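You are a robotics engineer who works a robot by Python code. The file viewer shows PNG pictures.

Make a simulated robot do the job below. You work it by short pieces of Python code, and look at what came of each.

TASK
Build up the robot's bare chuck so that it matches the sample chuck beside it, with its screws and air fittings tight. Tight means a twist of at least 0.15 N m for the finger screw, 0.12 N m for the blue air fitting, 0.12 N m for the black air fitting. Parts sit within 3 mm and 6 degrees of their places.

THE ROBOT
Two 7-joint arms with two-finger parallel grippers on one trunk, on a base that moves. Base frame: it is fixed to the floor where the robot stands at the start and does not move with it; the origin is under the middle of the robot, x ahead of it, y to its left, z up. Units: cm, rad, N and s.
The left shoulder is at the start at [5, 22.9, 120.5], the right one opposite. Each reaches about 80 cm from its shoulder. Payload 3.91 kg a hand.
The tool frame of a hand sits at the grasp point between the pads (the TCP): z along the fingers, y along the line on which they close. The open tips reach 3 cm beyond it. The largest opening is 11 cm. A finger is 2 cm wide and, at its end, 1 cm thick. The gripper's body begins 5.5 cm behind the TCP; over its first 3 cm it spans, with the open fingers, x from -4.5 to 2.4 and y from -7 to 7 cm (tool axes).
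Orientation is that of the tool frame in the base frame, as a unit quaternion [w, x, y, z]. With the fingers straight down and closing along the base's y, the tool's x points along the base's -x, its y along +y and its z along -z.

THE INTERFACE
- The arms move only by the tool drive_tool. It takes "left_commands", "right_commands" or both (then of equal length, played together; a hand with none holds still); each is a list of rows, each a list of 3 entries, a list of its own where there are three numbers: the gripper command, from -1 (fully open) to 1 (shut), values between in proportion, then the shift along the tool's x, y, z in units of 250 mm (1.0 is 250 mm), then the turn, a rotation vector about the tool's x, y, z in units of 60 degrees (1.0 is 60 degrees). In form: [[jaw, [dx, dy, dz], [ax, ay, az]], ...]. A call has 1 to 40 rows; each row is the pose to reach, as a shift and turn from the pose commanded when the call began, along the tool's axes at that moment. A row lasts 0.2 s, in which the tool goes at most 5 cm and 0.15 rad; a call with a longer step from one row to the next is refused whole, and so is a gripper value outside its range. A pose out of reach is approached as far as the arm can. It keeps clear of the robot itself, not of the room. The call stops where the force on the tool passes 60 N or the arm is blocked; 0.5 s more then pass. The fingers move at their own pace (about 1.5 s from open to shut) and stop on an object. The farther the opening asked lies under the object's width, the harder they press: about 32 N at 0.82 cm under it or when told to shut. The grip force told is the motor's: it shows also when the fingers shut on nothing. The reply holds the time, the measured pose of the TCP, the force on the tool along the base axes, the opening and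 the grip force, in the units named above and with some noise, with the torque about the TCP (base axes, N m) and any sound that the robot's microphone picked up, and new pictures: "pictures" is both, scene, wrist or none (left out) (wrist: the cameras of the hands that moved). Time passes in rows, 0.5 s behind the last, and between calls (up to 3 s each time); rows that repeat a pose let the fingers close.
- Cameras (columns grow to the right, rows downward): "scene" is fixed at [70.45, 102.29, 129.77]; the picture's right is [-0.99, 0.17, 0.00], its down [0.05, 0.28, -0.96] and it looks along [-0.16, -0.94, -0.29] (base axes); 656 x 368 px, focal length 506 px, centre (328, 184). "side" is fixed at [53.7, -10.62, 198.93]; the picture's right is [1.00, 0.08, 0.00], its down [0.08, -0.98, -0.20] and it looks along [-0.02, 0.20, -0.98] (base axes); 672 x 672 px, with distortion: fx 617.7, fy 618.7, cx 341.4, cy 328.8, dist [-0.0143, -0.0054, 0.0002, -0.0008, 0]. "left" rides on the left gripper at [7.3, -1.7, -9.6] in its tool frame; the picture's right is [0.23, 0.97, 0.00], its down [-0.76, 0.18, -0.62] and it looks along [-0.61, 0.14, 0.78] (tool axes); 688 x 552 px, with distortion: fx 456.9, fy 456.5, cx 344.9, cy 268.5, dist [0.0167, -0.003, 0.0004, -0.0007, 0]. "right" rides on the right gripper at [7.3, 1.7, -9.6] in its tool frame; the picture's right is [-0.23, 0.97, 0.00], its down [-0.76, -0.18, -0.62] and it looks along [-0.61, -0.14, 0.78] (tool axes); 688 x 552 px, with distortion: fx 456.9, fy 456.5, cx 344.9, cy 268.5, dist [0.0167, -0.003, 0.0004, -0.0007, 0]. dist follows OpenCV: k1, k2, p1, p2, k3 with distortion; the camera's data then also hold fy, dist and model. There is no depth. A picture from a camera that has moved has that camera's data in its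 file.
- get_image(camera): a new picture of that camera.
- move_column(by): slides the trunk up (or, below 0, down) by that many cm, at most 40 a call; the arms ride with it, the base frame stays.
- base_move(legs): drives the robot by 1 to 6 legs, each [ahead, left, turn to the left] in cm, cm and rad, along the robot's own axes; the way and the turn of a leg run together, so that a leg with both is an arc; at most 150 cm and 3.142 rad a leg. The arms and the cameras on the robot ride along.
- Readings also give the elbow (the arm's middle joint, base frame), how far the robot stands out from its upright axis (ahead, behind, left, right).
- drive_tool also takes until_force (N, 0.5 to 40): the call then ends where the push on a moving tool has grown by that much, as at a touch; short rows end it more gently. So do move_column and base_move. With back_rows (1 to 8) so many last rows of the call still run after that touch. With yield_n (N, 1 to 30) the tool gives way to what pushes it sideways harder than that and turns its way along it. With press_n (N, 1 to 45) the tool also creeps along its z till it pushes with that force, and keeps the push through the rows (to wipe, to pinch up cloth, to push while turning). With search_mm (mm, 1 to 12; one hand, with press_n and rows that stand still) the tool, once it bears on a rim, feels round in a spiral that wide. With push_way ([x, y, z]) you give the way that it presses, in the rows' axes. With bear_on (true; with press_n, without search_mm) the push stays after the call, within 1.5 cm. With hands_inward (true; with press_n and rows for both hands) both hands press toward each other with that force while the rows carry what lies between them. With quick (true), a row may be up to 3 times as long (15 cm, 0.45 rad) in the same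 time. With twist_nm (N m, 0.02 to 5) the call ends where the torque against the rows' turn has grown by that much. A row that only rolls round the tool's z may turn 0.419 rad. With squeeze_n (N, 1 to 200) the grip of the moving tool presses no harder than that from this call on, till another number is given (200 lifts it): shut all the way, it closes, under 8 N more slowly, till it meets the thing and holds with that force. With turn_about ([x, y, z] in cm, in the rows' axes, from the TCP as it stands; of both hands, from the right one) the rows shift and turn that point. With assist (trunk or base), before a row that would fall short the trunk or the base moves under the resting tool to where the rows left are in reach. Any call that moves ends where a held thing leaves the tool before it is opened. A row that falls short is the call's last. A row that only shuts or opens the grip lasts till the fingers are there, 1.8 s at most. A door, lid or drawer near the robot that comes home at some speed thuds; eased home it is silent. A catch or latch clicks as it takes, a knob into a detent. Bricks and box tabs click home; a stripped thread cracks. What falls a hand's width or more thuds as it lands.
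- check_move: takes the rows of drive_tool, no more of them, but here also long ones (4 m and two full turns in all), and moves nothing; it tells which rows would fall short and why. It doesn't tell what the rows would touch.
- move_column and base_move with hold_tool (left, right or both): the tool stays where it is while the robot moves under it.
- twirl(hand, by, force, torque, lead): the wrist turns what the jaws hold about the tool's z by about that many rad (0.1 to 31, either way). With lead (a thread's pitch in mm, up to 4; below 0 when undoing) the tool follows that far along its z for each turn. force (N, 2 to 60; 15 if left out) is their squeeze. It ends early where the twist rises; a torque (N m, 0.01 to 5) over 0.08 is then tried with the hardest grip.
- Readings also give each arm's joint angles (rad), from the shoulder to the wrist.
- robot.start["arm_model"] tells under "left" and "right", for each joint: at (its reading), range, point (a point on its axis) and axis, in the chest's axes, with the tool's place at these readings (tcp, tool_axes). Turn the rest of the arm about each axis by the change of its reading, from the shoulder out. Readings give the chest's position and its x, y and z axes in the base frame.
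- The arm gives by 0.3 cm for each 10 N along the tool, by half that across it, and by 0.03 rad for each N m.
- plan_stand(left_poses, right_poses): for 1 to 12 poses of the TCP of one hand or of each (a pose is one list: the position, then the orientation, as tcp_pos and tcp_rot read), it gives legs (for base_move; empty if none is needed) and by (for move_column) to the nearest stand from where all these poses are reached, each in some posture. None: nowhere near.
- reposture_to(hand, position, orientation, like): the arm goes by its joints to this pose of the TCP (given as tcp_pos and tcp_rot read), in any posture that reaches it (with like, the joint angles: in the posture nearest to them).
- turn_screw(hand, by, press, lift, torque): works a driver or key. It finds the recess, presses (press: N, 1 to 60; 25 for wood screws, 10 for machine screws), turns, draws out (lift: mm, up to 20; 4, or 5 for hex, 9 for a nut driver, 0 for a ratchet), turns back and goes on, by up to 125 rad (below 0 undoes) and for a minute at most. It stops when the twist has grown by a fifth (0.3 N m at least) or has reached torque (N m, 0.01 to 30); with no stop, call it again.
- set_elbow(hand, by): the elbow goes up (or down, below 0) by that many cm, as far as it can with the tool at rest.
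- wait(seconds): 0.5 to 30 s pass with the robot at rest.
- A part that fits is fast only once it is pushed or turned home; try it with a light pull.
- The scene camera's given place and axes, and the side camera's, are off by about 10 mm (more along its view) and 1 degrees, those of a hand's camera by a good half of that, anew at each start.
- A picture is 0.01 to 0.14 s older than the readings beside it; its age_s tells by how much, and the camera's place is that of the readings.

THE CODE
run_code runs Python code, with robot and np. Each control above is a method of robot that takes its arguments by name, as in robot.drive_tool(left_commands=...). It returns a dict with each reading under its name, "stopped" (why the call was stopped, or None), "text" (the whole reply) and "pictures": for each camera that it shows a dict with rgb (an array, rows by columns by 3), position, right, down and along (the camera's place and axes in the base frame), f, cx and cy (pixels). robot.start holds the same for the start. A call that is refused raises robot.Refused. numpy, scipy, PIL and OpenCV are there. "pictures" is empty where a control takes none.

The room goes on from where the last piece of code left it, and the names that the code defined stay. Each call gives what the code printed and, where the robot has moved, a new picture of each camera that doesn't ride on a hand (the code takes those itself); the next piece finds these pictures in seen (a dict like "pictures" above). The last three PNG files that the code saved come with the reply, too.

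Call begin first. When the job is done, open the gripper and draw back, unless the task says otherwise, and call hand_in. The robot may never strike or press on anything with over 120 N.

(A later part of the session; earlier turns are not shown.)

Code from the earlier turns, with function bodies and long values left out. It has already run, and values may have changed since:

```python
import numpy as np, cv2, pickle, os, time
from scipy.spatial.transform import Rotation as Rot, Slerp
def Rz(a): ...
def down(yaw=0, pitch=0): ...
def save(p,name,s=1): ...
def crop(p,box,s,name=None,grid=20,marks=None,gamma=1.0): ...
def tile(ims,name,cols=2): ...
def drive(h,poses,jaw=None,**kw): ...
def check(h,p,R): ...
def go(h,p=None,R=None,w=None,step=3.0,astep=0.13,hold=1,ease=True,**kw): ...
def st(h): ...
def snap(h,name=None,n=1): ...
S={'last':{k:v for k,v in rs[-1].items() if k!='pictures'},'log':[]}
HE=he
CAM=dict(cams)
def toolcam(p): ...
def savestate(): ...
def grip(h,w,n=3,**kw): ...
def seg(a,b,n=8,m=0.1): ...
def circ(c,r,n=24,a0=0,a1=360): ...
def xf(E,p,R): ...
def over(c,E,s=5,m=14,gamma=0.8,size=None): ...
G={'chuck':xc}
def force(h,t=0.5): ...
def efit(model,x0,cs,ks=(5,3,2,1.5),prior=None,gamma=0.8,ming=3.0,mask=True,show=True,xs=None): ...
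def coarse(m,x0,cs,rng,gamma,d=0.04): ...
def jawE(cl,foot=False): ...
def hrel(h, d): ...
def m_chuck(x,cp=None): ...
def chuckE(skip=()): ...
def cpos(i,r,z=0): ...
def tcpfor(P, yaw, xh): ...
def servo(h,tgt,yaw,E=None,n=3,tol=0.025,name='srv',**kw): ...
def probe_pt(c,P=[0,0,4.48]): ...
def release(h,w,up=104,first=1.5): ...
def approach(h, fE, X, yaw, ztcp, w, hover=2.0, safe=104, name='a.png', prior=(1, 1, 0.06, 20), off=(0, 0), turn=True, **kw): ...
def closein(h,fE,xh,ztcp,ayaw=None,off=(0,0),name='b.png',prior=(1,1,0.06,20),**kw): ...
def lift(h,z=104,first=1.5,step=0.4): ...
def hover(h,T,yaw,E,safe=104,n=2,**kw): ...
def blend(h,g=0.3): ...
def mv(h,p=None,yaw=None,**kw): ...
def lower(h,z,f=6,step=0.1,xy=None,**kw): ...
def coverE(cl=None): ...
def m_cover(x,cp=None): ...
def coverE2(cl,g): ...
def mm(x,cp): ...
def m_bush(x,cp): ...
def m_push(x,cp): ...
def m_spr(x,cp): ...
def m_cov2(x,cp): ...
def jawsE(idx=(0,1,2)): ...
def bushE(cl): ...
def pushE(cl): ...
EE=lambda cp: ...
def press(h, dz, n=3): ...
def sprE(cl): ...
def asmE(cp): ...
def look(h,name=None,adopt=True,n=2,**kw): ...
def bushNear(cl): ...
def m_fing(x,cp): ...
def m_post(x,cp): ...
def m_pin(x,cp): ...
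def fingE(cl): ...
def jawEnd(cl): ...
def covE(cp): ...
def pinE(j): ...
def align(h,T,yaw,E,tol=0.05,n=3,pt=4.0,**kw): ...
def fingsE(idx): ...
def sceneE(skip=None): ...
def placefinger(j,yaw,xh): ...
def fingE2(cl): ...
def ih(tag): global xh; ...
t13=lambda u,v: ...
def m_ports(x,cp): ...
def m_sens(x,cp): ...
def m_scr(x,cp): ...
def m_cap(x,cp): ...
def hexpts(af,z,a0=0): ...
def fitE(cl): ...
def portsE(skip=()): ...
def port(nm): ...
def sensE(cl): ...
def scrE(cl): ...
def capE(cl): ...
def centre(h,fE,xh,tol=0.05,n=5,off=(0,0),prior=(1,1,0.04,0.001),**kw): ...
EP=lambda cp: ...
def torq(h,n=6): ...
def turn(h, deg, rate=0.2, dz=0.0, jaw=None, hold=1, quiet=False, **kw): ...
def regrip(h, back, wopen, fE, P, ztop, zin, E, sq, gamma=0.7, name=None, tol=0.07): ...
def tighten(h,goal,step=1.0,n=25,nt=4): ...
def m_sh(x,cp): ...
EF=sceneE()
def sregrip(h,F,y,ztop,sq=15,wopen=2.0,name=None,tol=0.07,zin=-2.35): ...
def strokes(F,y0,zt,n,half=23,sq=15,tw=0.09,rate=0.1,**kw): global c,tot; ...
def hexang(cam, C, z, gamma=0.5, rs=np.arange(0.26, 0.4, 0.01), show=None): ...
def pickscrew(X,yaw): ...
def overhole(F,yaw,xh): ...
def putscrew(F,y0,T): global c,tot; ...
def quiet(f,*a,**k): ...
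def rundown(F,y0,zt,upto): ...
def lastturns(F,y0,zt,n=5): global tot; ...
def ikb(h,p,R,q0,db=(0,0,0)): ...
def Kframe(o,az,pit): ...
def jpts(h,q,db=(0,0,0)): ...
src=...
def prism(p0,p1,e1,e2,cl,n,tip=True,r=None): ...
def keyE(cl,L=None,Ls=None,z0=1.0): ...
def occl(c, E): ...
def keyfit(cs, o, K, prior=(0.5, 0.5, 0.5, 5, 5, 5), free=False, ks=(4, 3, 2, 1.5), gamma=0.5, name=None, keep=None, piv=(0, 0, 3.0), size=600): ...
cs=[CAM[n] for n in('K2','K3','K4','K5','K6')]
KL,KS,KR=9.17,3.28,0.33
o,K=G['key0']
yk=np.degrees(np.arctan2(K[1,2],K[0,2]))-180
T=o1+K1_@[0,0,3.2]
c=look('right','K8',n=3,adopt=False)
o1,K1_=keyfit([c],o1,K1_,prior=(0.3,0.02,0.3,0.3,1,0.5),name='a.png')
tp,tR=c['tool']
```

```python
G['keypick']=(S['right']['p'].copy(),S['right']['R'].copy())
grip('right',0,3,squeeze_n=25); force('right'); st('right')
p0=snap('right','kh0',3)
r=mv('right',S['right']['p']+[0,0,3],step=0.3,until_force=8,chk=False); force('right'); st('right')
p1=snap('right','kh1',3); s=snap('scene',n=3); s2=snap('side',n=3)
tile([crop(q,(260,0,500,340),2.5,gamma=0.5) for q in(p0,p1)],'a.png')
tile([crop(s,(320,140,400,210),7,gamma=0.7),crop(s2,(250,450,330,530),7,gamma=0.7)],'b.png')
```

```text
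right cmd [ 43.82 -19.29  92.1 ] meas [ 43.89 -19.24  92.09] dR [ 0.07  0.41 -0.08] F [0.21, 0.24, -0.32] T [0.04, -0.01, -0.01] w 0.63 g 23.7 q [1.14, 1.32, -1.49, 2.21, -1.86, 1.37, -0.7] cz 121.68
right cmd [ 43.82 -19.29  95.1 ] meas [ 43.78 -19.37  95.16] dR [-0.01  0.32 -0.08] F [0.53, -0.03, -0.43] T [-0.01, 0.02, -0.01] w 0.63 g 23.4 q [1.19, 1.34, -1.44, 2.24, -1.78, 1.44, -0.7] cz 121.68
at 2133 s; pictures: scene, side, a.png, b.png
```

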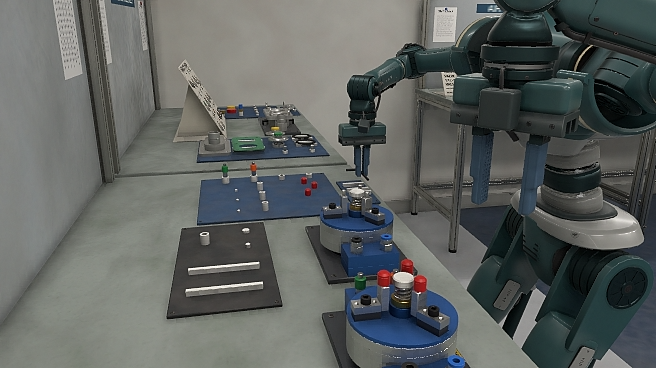

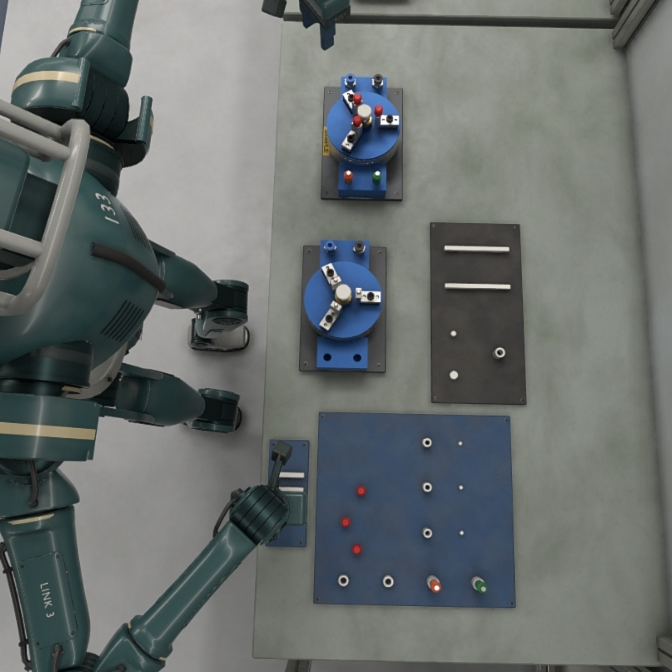

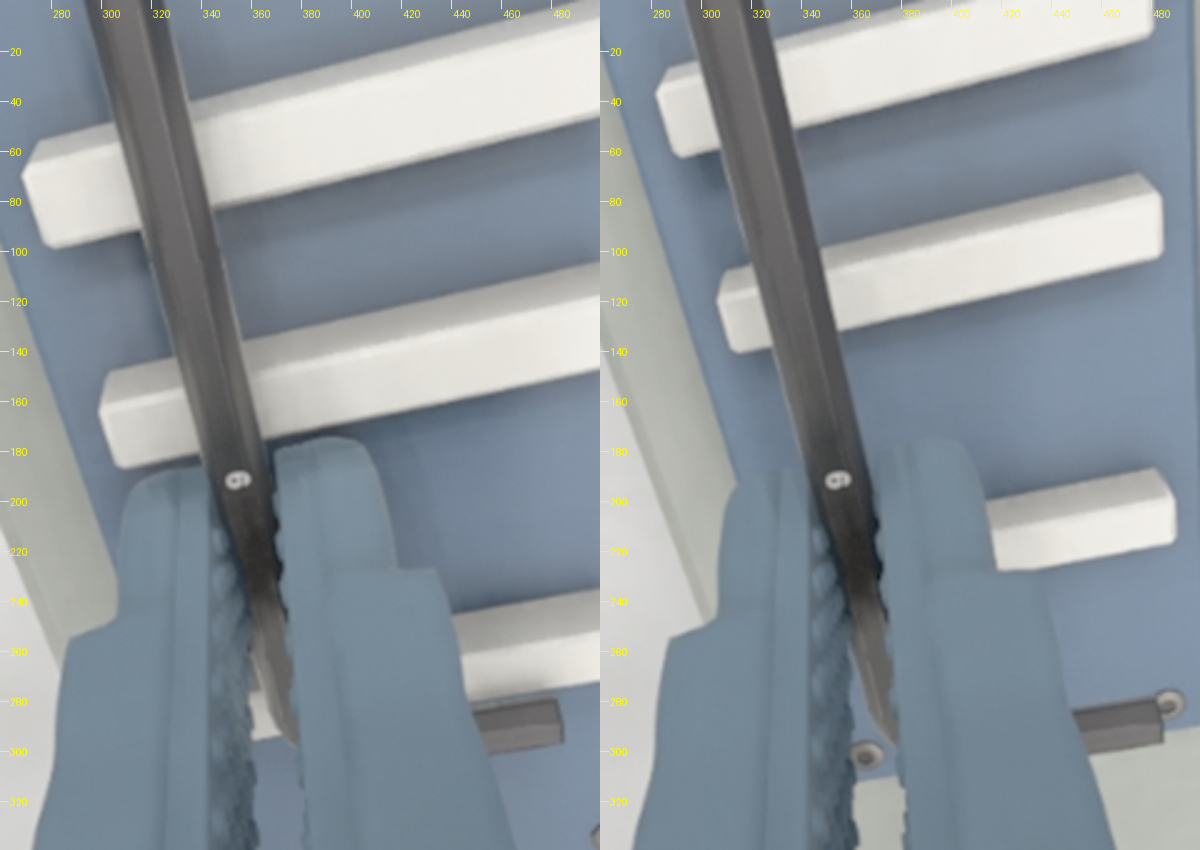

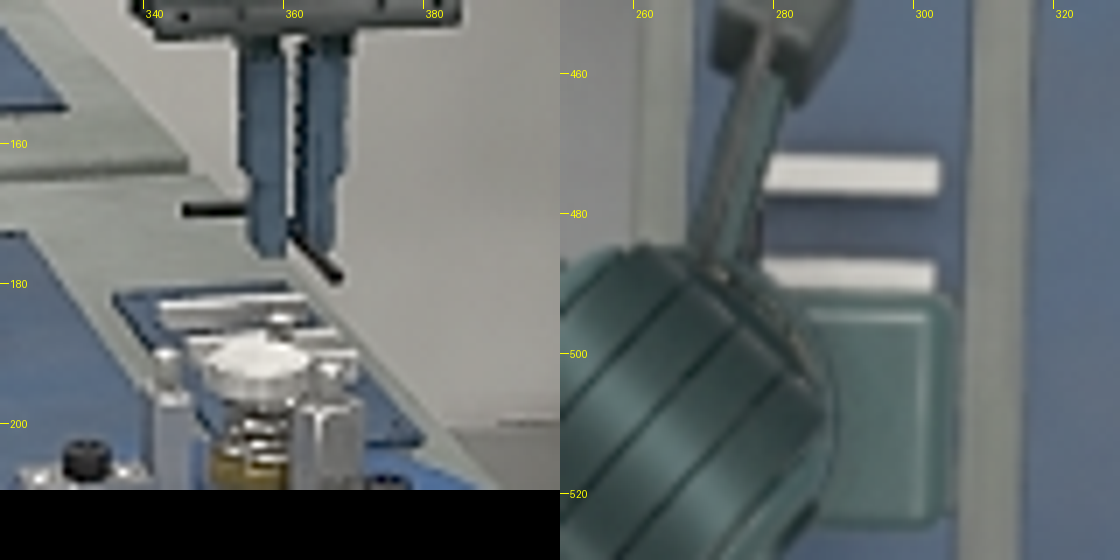

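```python
oR=np.array([-3.206,-0.006,2.262]); KR_=np.array([[0,0,1.],[1,0,0],[0,1,0]])
oR,KR_=keyfit([toolcam(p1)],oR,KR_,prior=(0.1,0.05,0.2,0.5,1,5),name='a.png'); print(oR,KR_)
G['keyR']=(oR.copy(),KR_.copy())
mv('right',[46,-18,106],step=2,hold=0)
mv('right',[58,-6,110],-170,step=2,astep=0.1,hold=0)
mv('right',[58,-4,110],-250,step=2,astep=0.1,hold=0)
oH,KH=Kframe((58,0,108),-70,45)
Rr=KH@KR_.T; pr=oH-Rr@oR; print(pr,check('right',pr,Rr)['text'])
go('right',pr,Rr,step=1.5,astep=0.08); force('right'); st('right')
pl=oH+KH@[0.25,0,-1.3-8]
mv('left',[52,30,118],20,w=2.6,step=3,hold=0)
print(check('left',pl,KH)['text'])
```

```text
fit [-0.007, 0.015, -0.031, -0.05, 0.25, -3.011] n 40 med 0.19 in 0.95
[-3.237 -0.026  2.274] [[-0.004 -0.001  1.   ]
 [ 0.999  0.053  0.004]
 [-0.053  0.999  0.001]]
[ 59.208  -3.705 107.32 ] every row is in reach
right cmd [ 59.21  -3.7  107.32] meas [ 59.26  -3.64 107.26] dR [-0.12  0.01 -0.05] F [0.0, -0.01, -0.28] T [0.01, -0.03, -0.01] w 0.63 g 23.1 q [1.23, 0.78, -1.11, 1.5, -1.1, 1.46, 1.91] cz 122.4
every row is in reach
at 2149 s; pictures: scene, side, a.png
```

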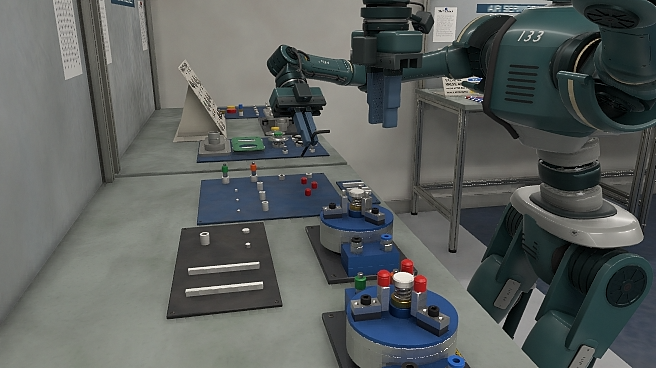

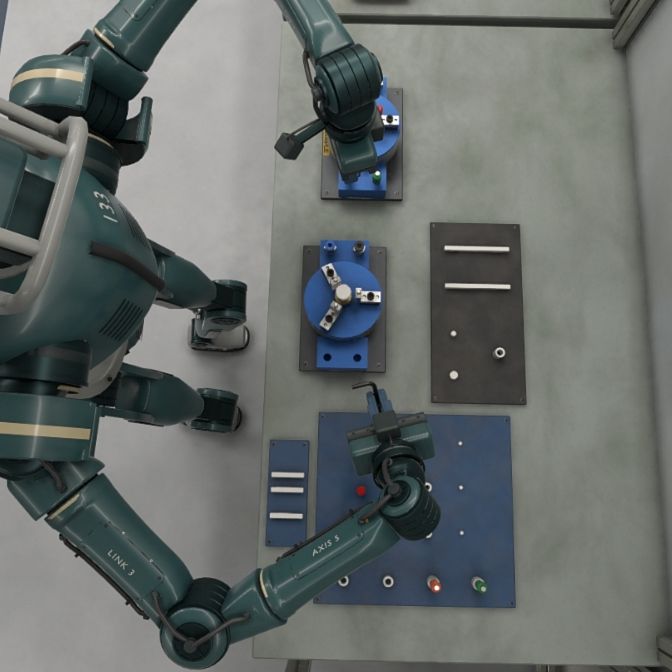

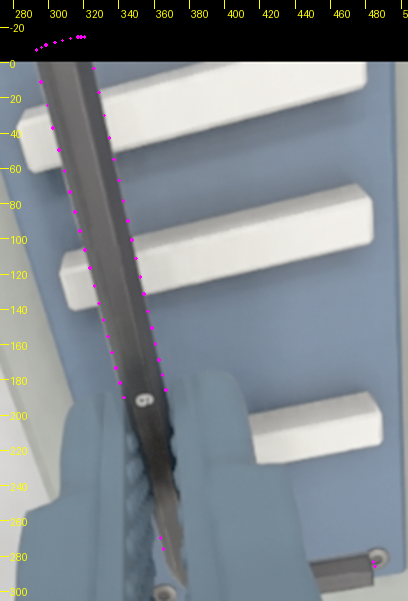

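```python
go('left',pl,KH,step=2,astep=0.1); force('left'); st('left'); st('right')
cl=look('left','kL1',n=4,adopt=False); cr=look('right','kR1',n=3,adopt=False)
oo,KK=keyfit([cl],oH,KH,prior=(0.4,0.4,0.4,1,1,5),ks=(6,4,3,2,1.5),name='b.png',piv=(0,0,1))
print('in K frame',KH.T@(oo-oH),np.degrees(Rot.from_matrix(KH.T@KK).as_rotvec()))
save(cl,'a.png'); save(cr,'c.png')
```

```text
left cmd [ 55.52   6.09 114.58] meas [ 55.61   6.34 114.57] dR [-0.01  0.03 -0.07] F [0.34, 0.34, -0.26] T [-0.01, -0.02, 0.02] w 2.57 g 0.1 q [1.83, 0.53, -1.68, 1.9, -1.48, 0.74, -1.38] cz 122.19
right cmd [ 59.21  -3.7  107.32] meas [ 59.26  -3.64 107.26] dR [-0.12  0.01 -0.05] F [-0.01, -0.17, -0.08] T [-0.02, 0.02, -0.02] w 0.63 g 23.6 q [1.26, 0.79, -1.14, 1.5, -1.08, 1.45, 1.9] cz 122.19
   loc ['Cnr', 'Hs1', 'Hs2', 'Pfr'] [0.4, 0.2, 0.3, 0.1]  tool [ 55.704   6.234 114.565] -cmd [ 0.188  0.14  -0.011] dR [ 0.01 -0.02 -0.04]
   loc []   tool [ 59.281  -3.695 107.297] -cmd [ 0.073  0.01  -0.023] dR [-0.1   0.03  0.02]
   fit [-0.146, 0.011, -0.094, -0.144, 0.15, 2.786] n 91 med 0.28 in 0.74
in K frame [-0.149  0.009 -0.094] [-0.144  0.15   2.786]
at 2153 s; pictures: scene, side, b.png, a.png, c.png
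```

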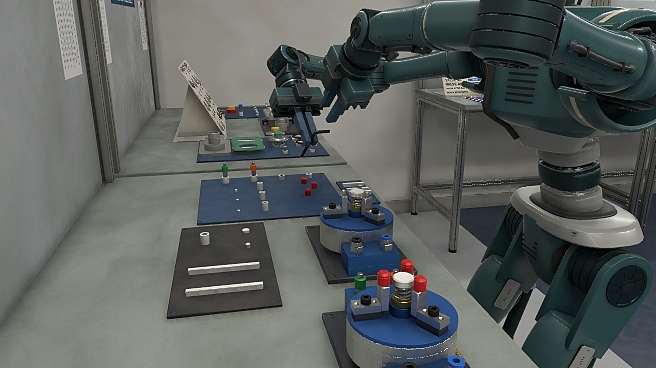

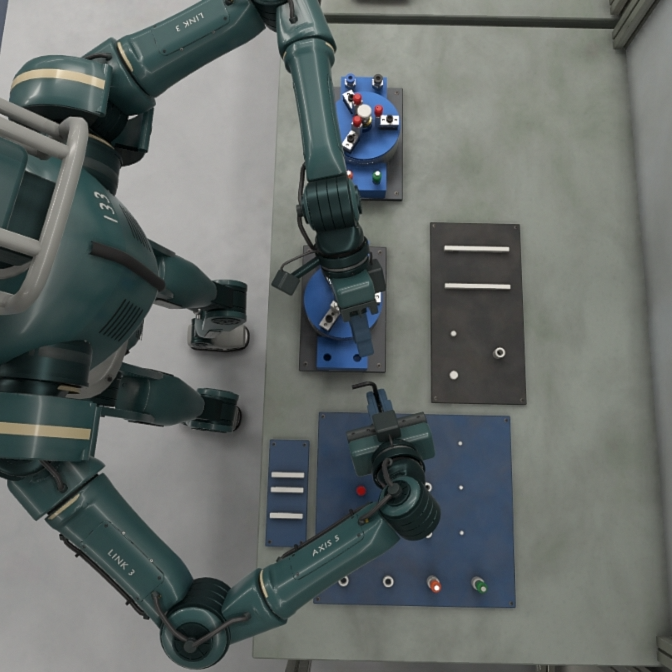

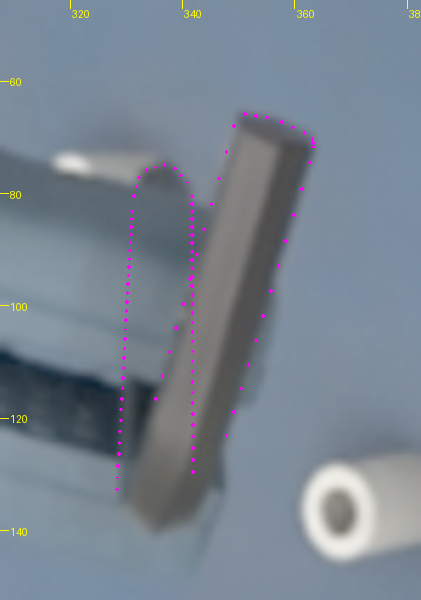

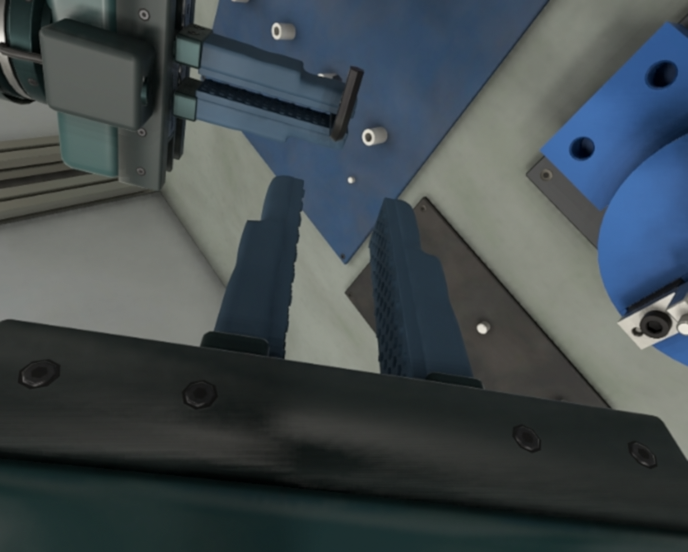

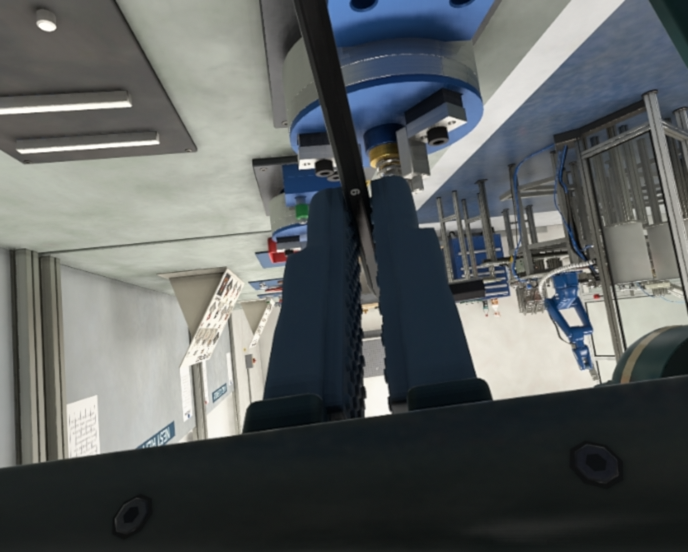

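```python
keepS=lambda E,c:(E[:,2]<1.9)
S['left']['p']=cl['tool'][0].copy()
KH2=KH@Rz(2.9); oH2=oo.copy()
go('left',oH2+KH2@[0.25,0,-1.3-3.0],KH2,step=1,astep=0.08); force('left')
def relkey(name):
    p=snap('left',name,3); tc=toolcam(p); tp,tR=S['left']['p'],S['left']['R']
    return keyfit([tc],tR.T@(oH2-tp),tR.T@KH2,prior=(0.3,0.3,0.15,0.3,0.3,3),ks=(5,3,2,1.5),name='b.png',piv=(0,0,0),keep=keepS),p
(ot,Kt),p=relkey('kL2'); print('key in left tool',ot,np.degrees(Rot.from_matrix(Kt).as_rotvec()))
d=ot-np.array([-0.25,0,1.3]); Rn=S['left']['R']@Rz(np.degrees(Rot.from_matrix(Kt).as_rotvec())[2]*0.7)
oH2=S['left']['p']+S['left']['R']@ot; KH2=Rn
go('left',S['left']['p']+S['left']['R']@[d[0],d[1],0.4],Rn,step=0.3,hold=0)
r=go('left',oH2+KH2@[0.25,0,-1.3],Rn,step=0.3,until_force=4); force('left'); st('left'); st('right')
(ot,Kt),p=relkey('kL3'); print('key in left tool',ot,np.degrees(Rot.from_matrix(Kt).as_rotvec()))
crop(p,(200,20,480,330),3,'a.png',gamma=0.6); crop(snap('right',n=3),(240,140,500,380),3,'c.png',gamma=0.5)
```

```text
fit [-0.077, 0.043, 0.017, -0.027, 0.004, -0.109] n 38 med 0.16 in 0.79
key in left tool [-0.327  0.043  4.317] [-0.027  0.004 -0.109]
left cmd [ 57.63   0.95 108.93] meas [ 57.74   0.87 109.  ] dR [0.23 0.1  0.24] F [0.06, 0.26, -0.12] T [0.01, 0.0, -0.01] w 2.57 g 0.0 q [1.73, 0.34, -1.74, 1.74, -1.62, 0.66, -1.36] cz 122.19
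right cmd [ 59.21  -3.7  107.32] meas [ 59.26  -3.64 107.26] dR [-0.12  0.01 -0.05] F [-0.21, -0.15, 0.09] T [0.0, 0.04, -0.03] w 0.63 g 23.3 q [1.26, 0.79, -1.14, 1.5, -1.08, 1.45, 1.9] cz 122.19
   fit [0.093, 0.133, 0.063, -0.049, 0.009, 0.444] n 38 med 0.26 in 0.82
key in left tool [-0.157  0.133  1.363] [-0.049  0.009  0.444]
at 2160 s; pictures: scene, side, b.png, a.png, c.png
```

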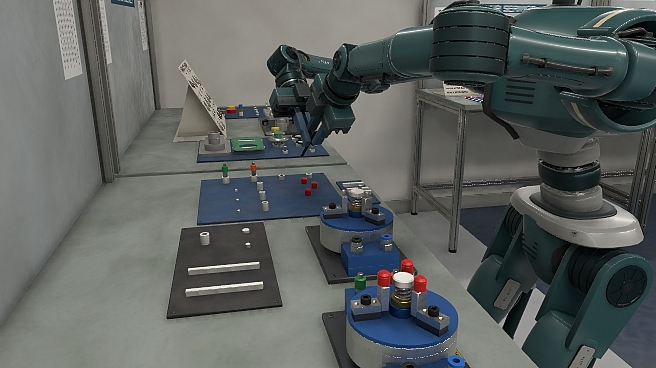

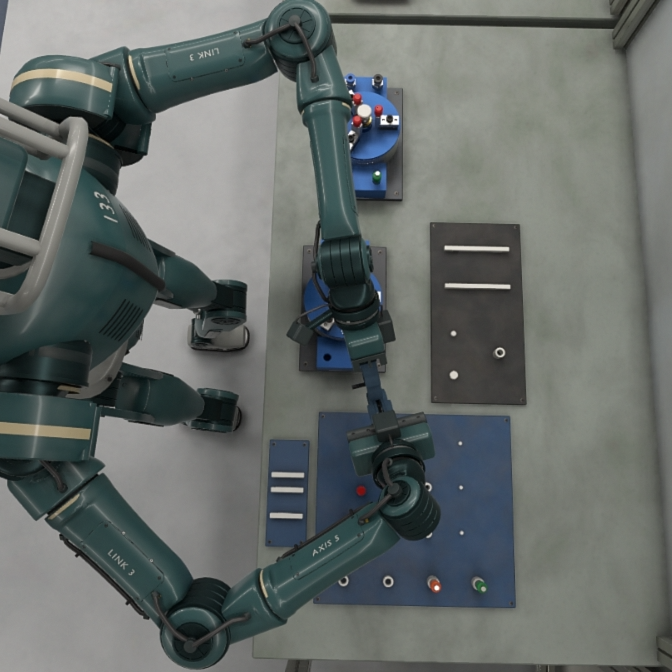

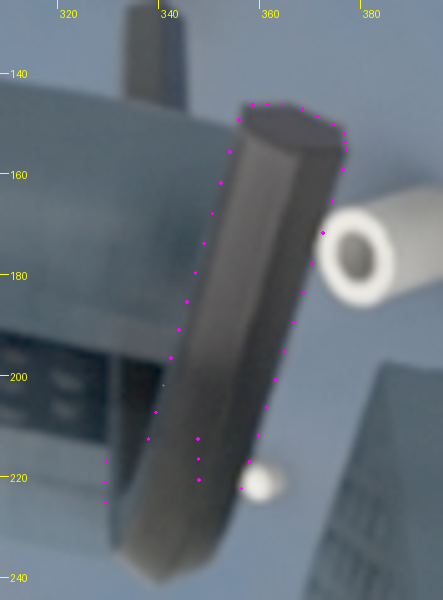

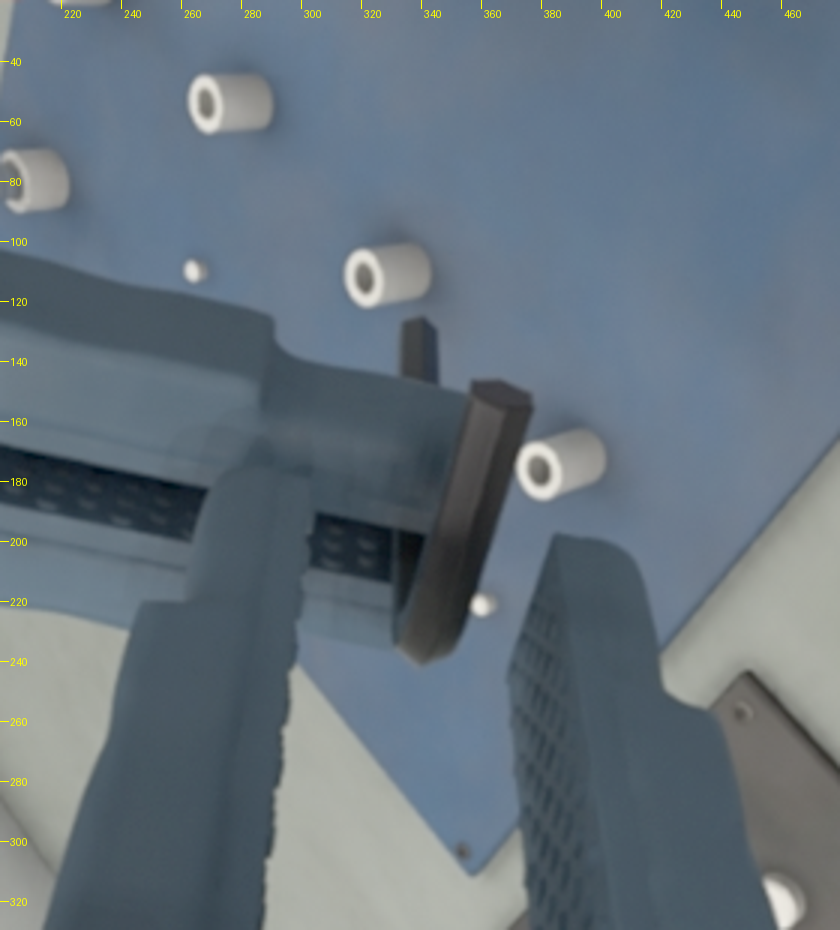

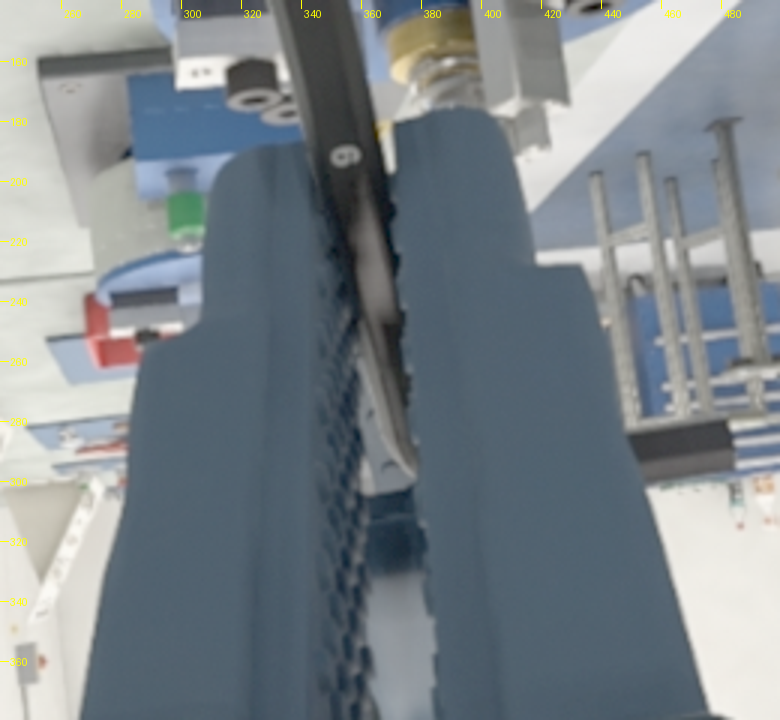

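```python
Rn=S['left']['R']; Tn=S['left']['p']+Rn@[0.05,0.11,0.0]
drive('left',[(Tn-Rn@[0,0,0.16],Rn),(Tn-Rn@[0,0,0.08],Rn),(Tn,Rn),(Tn,Rn)]); force('left')
oH2=Tn+Rn@[-0.21,0.02,1.36]
(ot,Kt),p=relkey('kL4'); print('key in left tool',ot,np.degrees(Rot.from_matrix(Kt).as_rotvec()))
assert abs(ot[1])<0.1
grip('left',0,3,squeeze_n=200); force('left'); st('left'); st('right')
(ot,Kt),p=relkey('kL5'); print('key in left tool',ot,np.degrees(Rot.from_matrix(Kt).as_rotvec()))
crop(p,(240,80,440,300),4,'a.png',gamma=0.6)
```

```text
fit [0.004, 0.071, 0.049, -0.035, 0.005, 0.115] n 38 med 0.19 in 0.71
key in left tool [-0.206  0.091  1.409] [-0.035  0.005  0.115]
left cmd [ 57.56   1.01 108.85] meas [ 57.61   0.77 108.98] dR [0.23 0.1  0.24] F [0.04, 0.63, -0.02] T [0.05, 0.02, 0.01] w 0.54 g 32.2 q [1.73, 0.34, -1.74, 1.74, -1.62, 0.66, -1.36] cz 122.19
right cmd [ 59.21  -3.7  107.32] meas [ 59.26  -3.66 107.28] dR [-0.12  0.01 -0.05] F [-0.04, -0.71, 0.28] T [-0.03, 0.03, 0.0] w 0.63 g 23.1 q [1.26, 0.79, -1.14, 1.5, -1.08, 1.45, 1.9] cz 122.19
   fit [0.041, -0.022, -0.023, 0.009, 0.003, 0.55] n 28 med 0.17 in 1.0
key in left tool [-0.169 -0.002  1.337] [0.009 0.003 0.55 ]
at 2163 s; pictures: scene, side, b.png, a.png
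```

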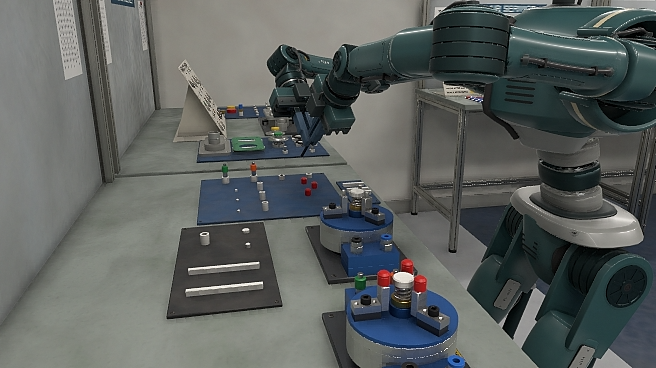

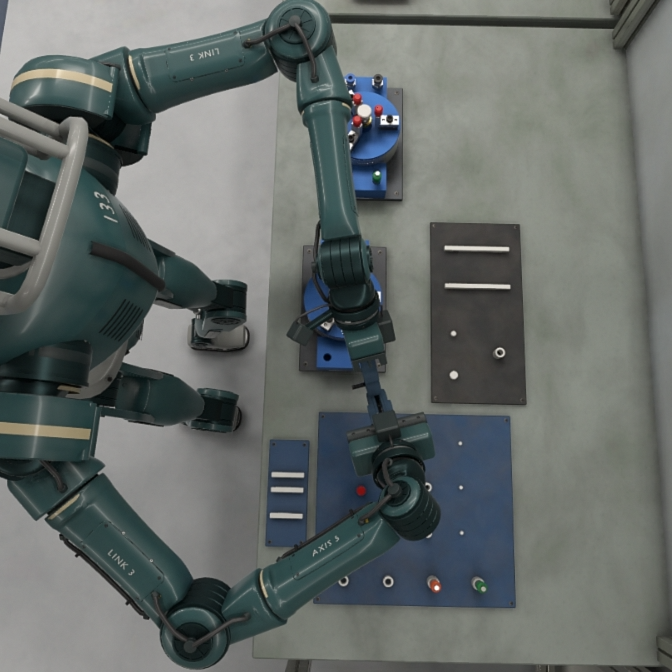

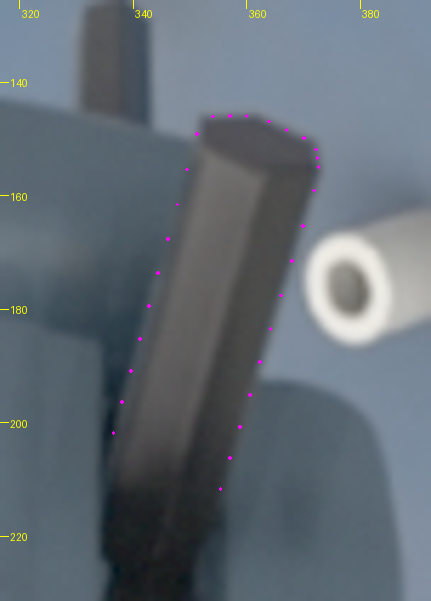

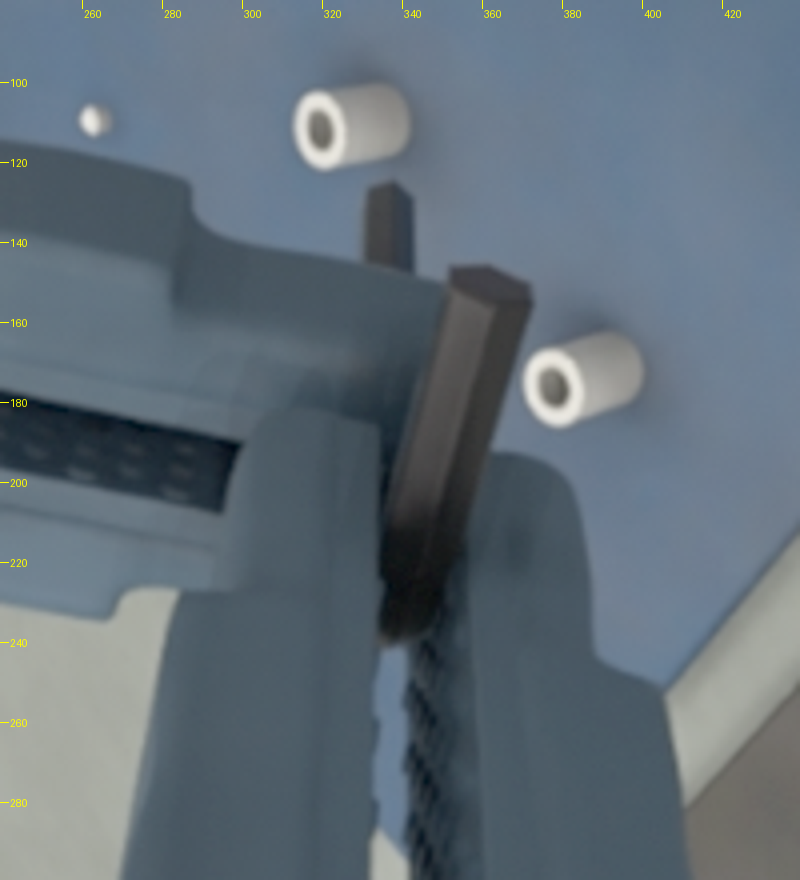

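```python
G['hand']=dict(pr=S['right']['p'].copy(),Rr=S['right']['R'].copy(),pl=S['left']['p'].copy(),Rl=S['left']['R'].copy())
grip('right',2.2,3)
go('right',S['right']['p']-S['right']['R']@[0,0,3],step=0.6,until_force=5,hold=0)
go('right',S['right']['p']-S['right']['R']@[0,0,5],w=7,step=1.5); force('right'); st('left')
p=snap('left','kL6',4); oL,KL_=keyfit([toolcam(p)],ot,Kt,prior=(0.2,0.1,0.15,1,2,2),ks=(3,2,1.5),name='b.png',piv=(0,0,0.5))
print(oL,np.degrees(Rot.from_matrix(KL_).as_rotvec()),'tip',oL+KL_@[0,0,KL])
save(snap('right','kR2',3),'a.png'); savestate()
```

```text
left cmd [ 57.56   1.01 108.85] meas [ 57.61   0.75 108.98] dR [0.12 0.14 0.08] F [0.11, 0.02, 0.01] T [0.01, 0.01, 0.01] w 0.54 g 32.1 q [1.73, 0.33, -1.74, 1.74, -1.62, 0.66, -1.36] cz 122.19
   fit [-0.011, 0.005, 0.034, -0.321, 0.135, 0.045] n 81 med 0.4 in 0.69
[-0.182  0.     1.372] [-0.313  0.137  0.595] tip [-0.16   0.051 10.541]
at 2168 s; pictures: scene, side, b.png, a.png
```

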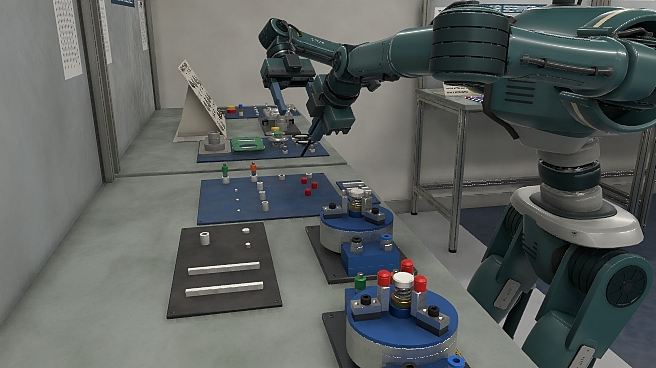

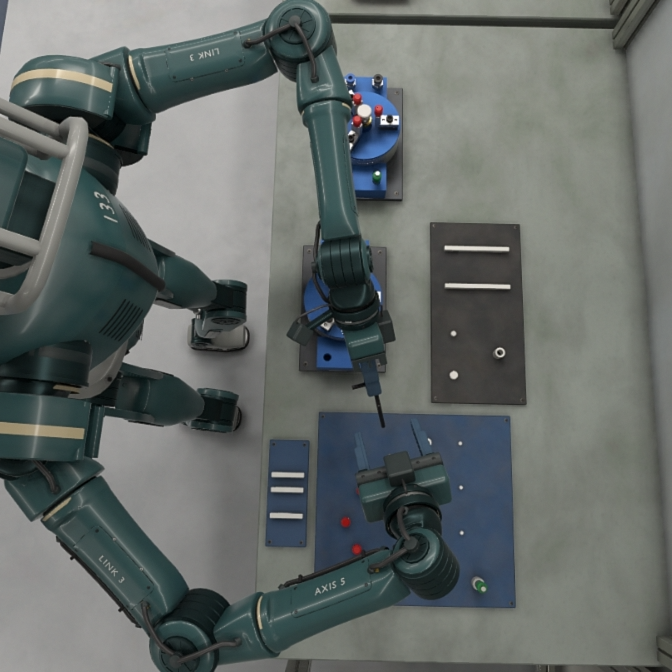

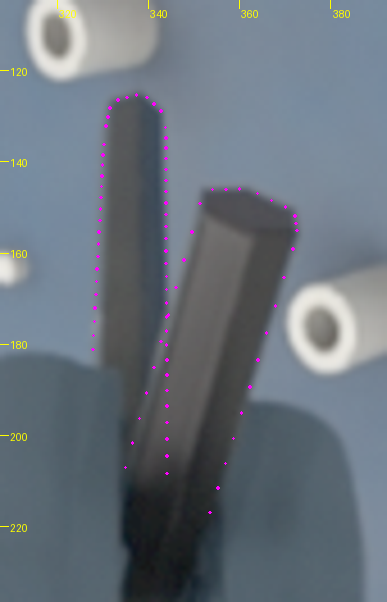

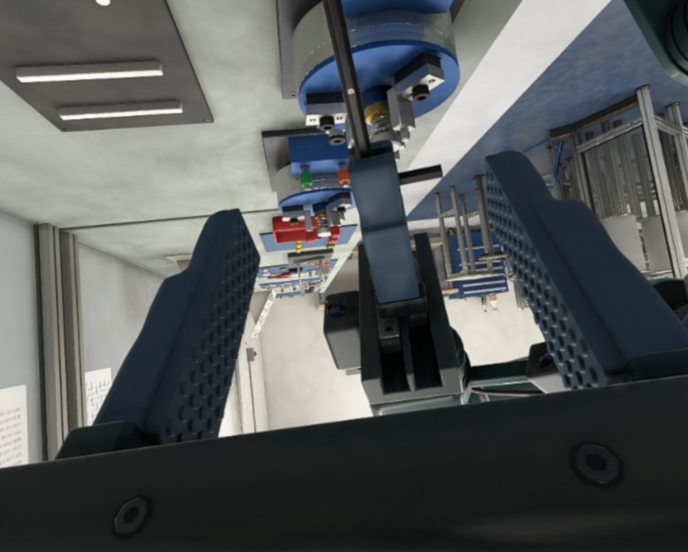

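```python
go('right',S['right']['p']-S['right']['R']@[0,0,4],step=1.5,hold=0)
go('right',[62,-20,114],down(-250),step=3,astep=0.1); S['right']['yaw']=-250
go('left',[56,4,114],down(20),step=1.5,astep=0.08); S['left']['yaw']=20
def scrAll(cp): return np.vstack([EF(cp)]+[xf(scrE(cp-G['scr%d'%j][:3]),G['scr%d'%j][:3],np.eye(3)) for j in range(3)])
def fingO(idx=(0,1,2)):
    e=np.vstack([seg((1.64,-.91,0),(1.64,.91,0),14),seg((-1.5,-.91,0),(1.64,-.91,0),8),seg((-1.5,.91,0),(1.64,.91,0),8),circ((1.125,0,0),0.285,12)])
    return np.vstack([xf(e,G['fingA'][i][:3],Rz(G['fingA'][i][3])) for i in idx])
def EK(cp): return np.vstack([fingO(),covE(cp)]+[xf(circ((0,0,0),0.635,28),G['scr%d'%j][:3],np.eye(3)) for j in range(3)])
def keyin(p,name=None):
    global oL,KL_
    oL,KL_=keyfit([toolcam(p)],oL,KL_,prior=(0.1,0.05,0.08,0.5,1,1),ks=(3,2,1.5),name=name,piv=(0,0,0.5))
    tip=oL+KL_@[0,0,KL]; print('   key in hand',oL,np.degrees(Rot.from_matrix(KL_).as_rotvec()).round(2),'tip',tip); return tip
j=1; yaw=G['hex'][j]+0.6; Pj=G['scr%d'%j][:3]
tip=oL+KL_@[0,0,KL]
T=Pj+[0,0,4.5]-down(yaw)@tip
mv('left',T,yaw,step=1.5,astep=0.1); force('left')
c=look('left','kl',E=EK,gamma=0.7,ks=(3,2,1.5),n=3); tip=keyin(c)
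T=Pj+[0,0,1.5]-down(yaw)@tip
mv('left',T,yaw,step=0.5,until_force=3); force('left')
c=look('left','kl',E=EK,gamma=0.7,ks=(3,2,1.5),n=3); st('left')
over(c,EK(c['position']),size=900,gamma=0.7).save('a.png'); crop(c,(290,70,400,200),7,'b.png',gamma=0.6)
```

```text
loc ['Pnl', 'Snr'] [0.4, 0.5] edges 164 med 0.43 tool [ 49.991  19.077 112.906] -cmd [ 0.006 -0.07   0.056] dR [0.17 0.05 0.09]
   fit [-0.013, 0.025, 0.014, 0.189, 0.006, -0.213] n 84 med 0.32 in 0.7
   key in hand [-0.195  0.028  1.386] [-0.12  0.14  0.38] tip [-0.172  0.047 10.556]
   loc ['Pnl', 'Snr'] [0.2, 0.2] edges 161 med 0.41 tool [ 50.033  19.129 109.88 ] -cmd [ 0.01  -0.054  0.023] dR [ 0.01 -0.11  0.16]
left cmd [ 50.04  19.13 109.88] meas [ 49.99  19.17 109.8 ] dR [-0.07 -0.1   0.07] F [0.25, 0.04, -0.2] T [-0.03, 0.02, 0.01] w 0.54 g 31.9 q [2.03, 0.51, -1.88, 1.94, -1.22, 1.37, -1.12] cz 122.17
at 2182 s; pictures: scene, side, a.png, b.png
```

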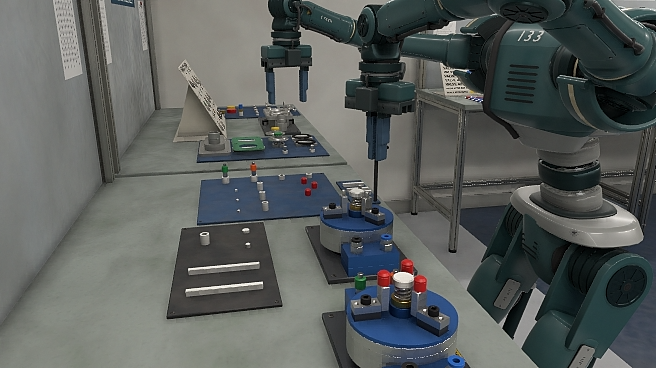

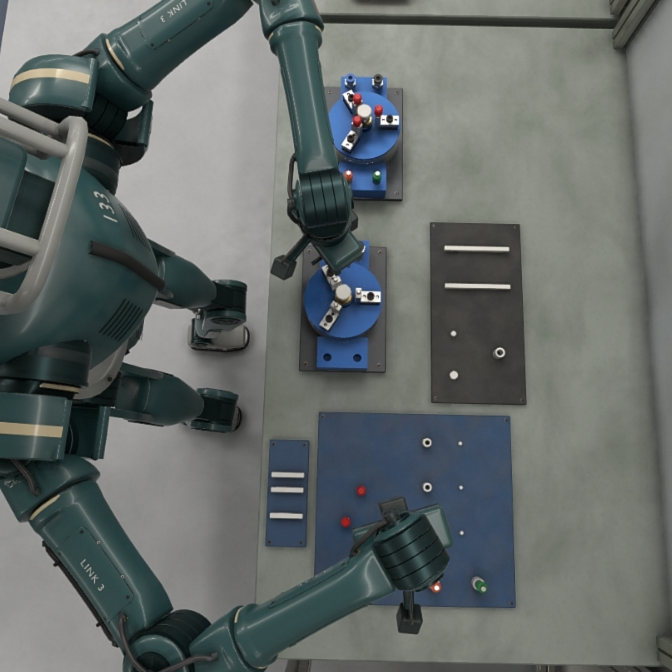

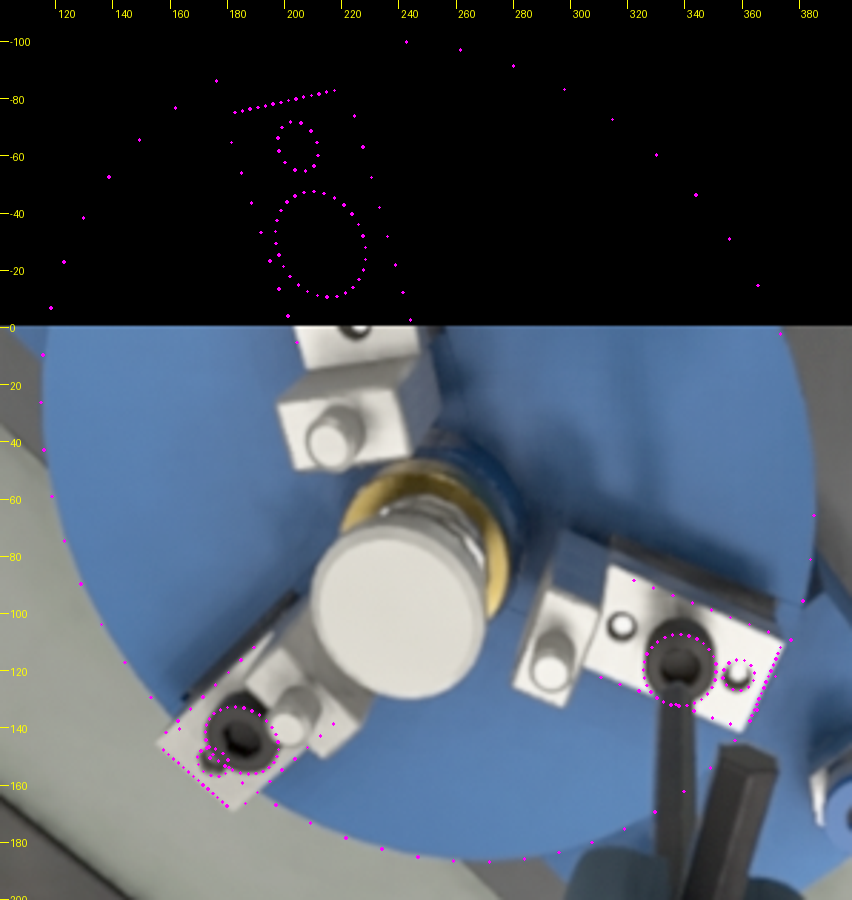

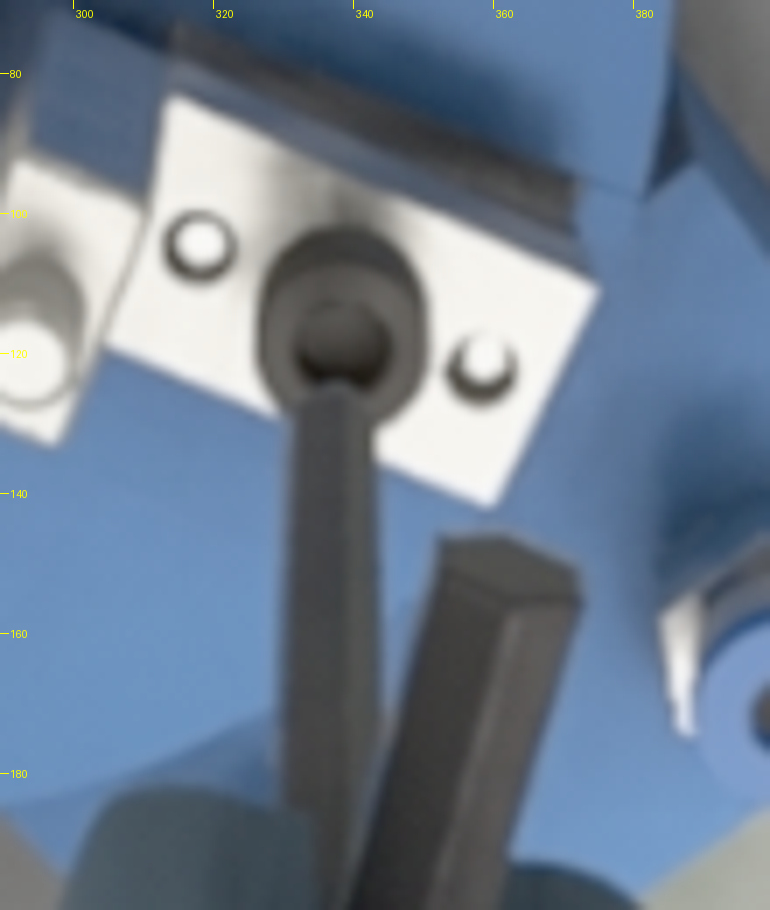

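```python
def tipnow(name=None,fit=False):
    c=look('left','kl',E=EK,gamma=0.7,ks=(2,1.5),n=3,adopt=False,verbose=False); tp,tR=c['tool']
    if fit: keyin(c)
    w=tp+tR@(oL+KL_@[0,0,KL]); 
    if name: crop(c,(300,85,385,175),7,name,gamma=0.55)
    return w,c
T=Pj+[0,0,0.28]-down(yaw)@tip
mv('left',T,yaw,step=0.3,until_force=2.5); force('left')
c,e=align('left',T,yaw,EK,tol=0.035,pt=10.5,n=4)
w,c=tipnow('a.png'); print('tip-screw',w-Pj)
r=lower('left',T[2]-0.28-0.55,f=2.5,step=0.05,xy=T[:2])
w,c=tipnow('b.png'); print('tip-screw',w-Pj)
```

```text
align [-0.068 -0.04   0.029] [ 0.02 -0.13  0.17] 2
   align [-0.05   0.064  0.033] [ 0.02 -0.1   0.16] 2
   align [ 0.046  0.06  -0.006] [ 0.   -0.11 -0.28] 2
   align [ 0.035 -0.034  0.003] [ 0.04 -0.12 -0.28] 2
tip-screw [-0.034  0.035  0.278]
  STOP: stopped in row 15 (left hand): the force on the tool changed by as much as was asked; the commanded pose now lies on the row's line, as far along as the tool got
   lower: meas [ 50.    19.15 108.02] F [-0.3, 0.3, 1.7] [-1.47  0.42  0.44] T [0.03, 0.09, 0.0] w 0.54
tip-screw [ 0.006 -0.046 -0.289]
at 2193 s; pictures: scene, side, a.png, b.png
```

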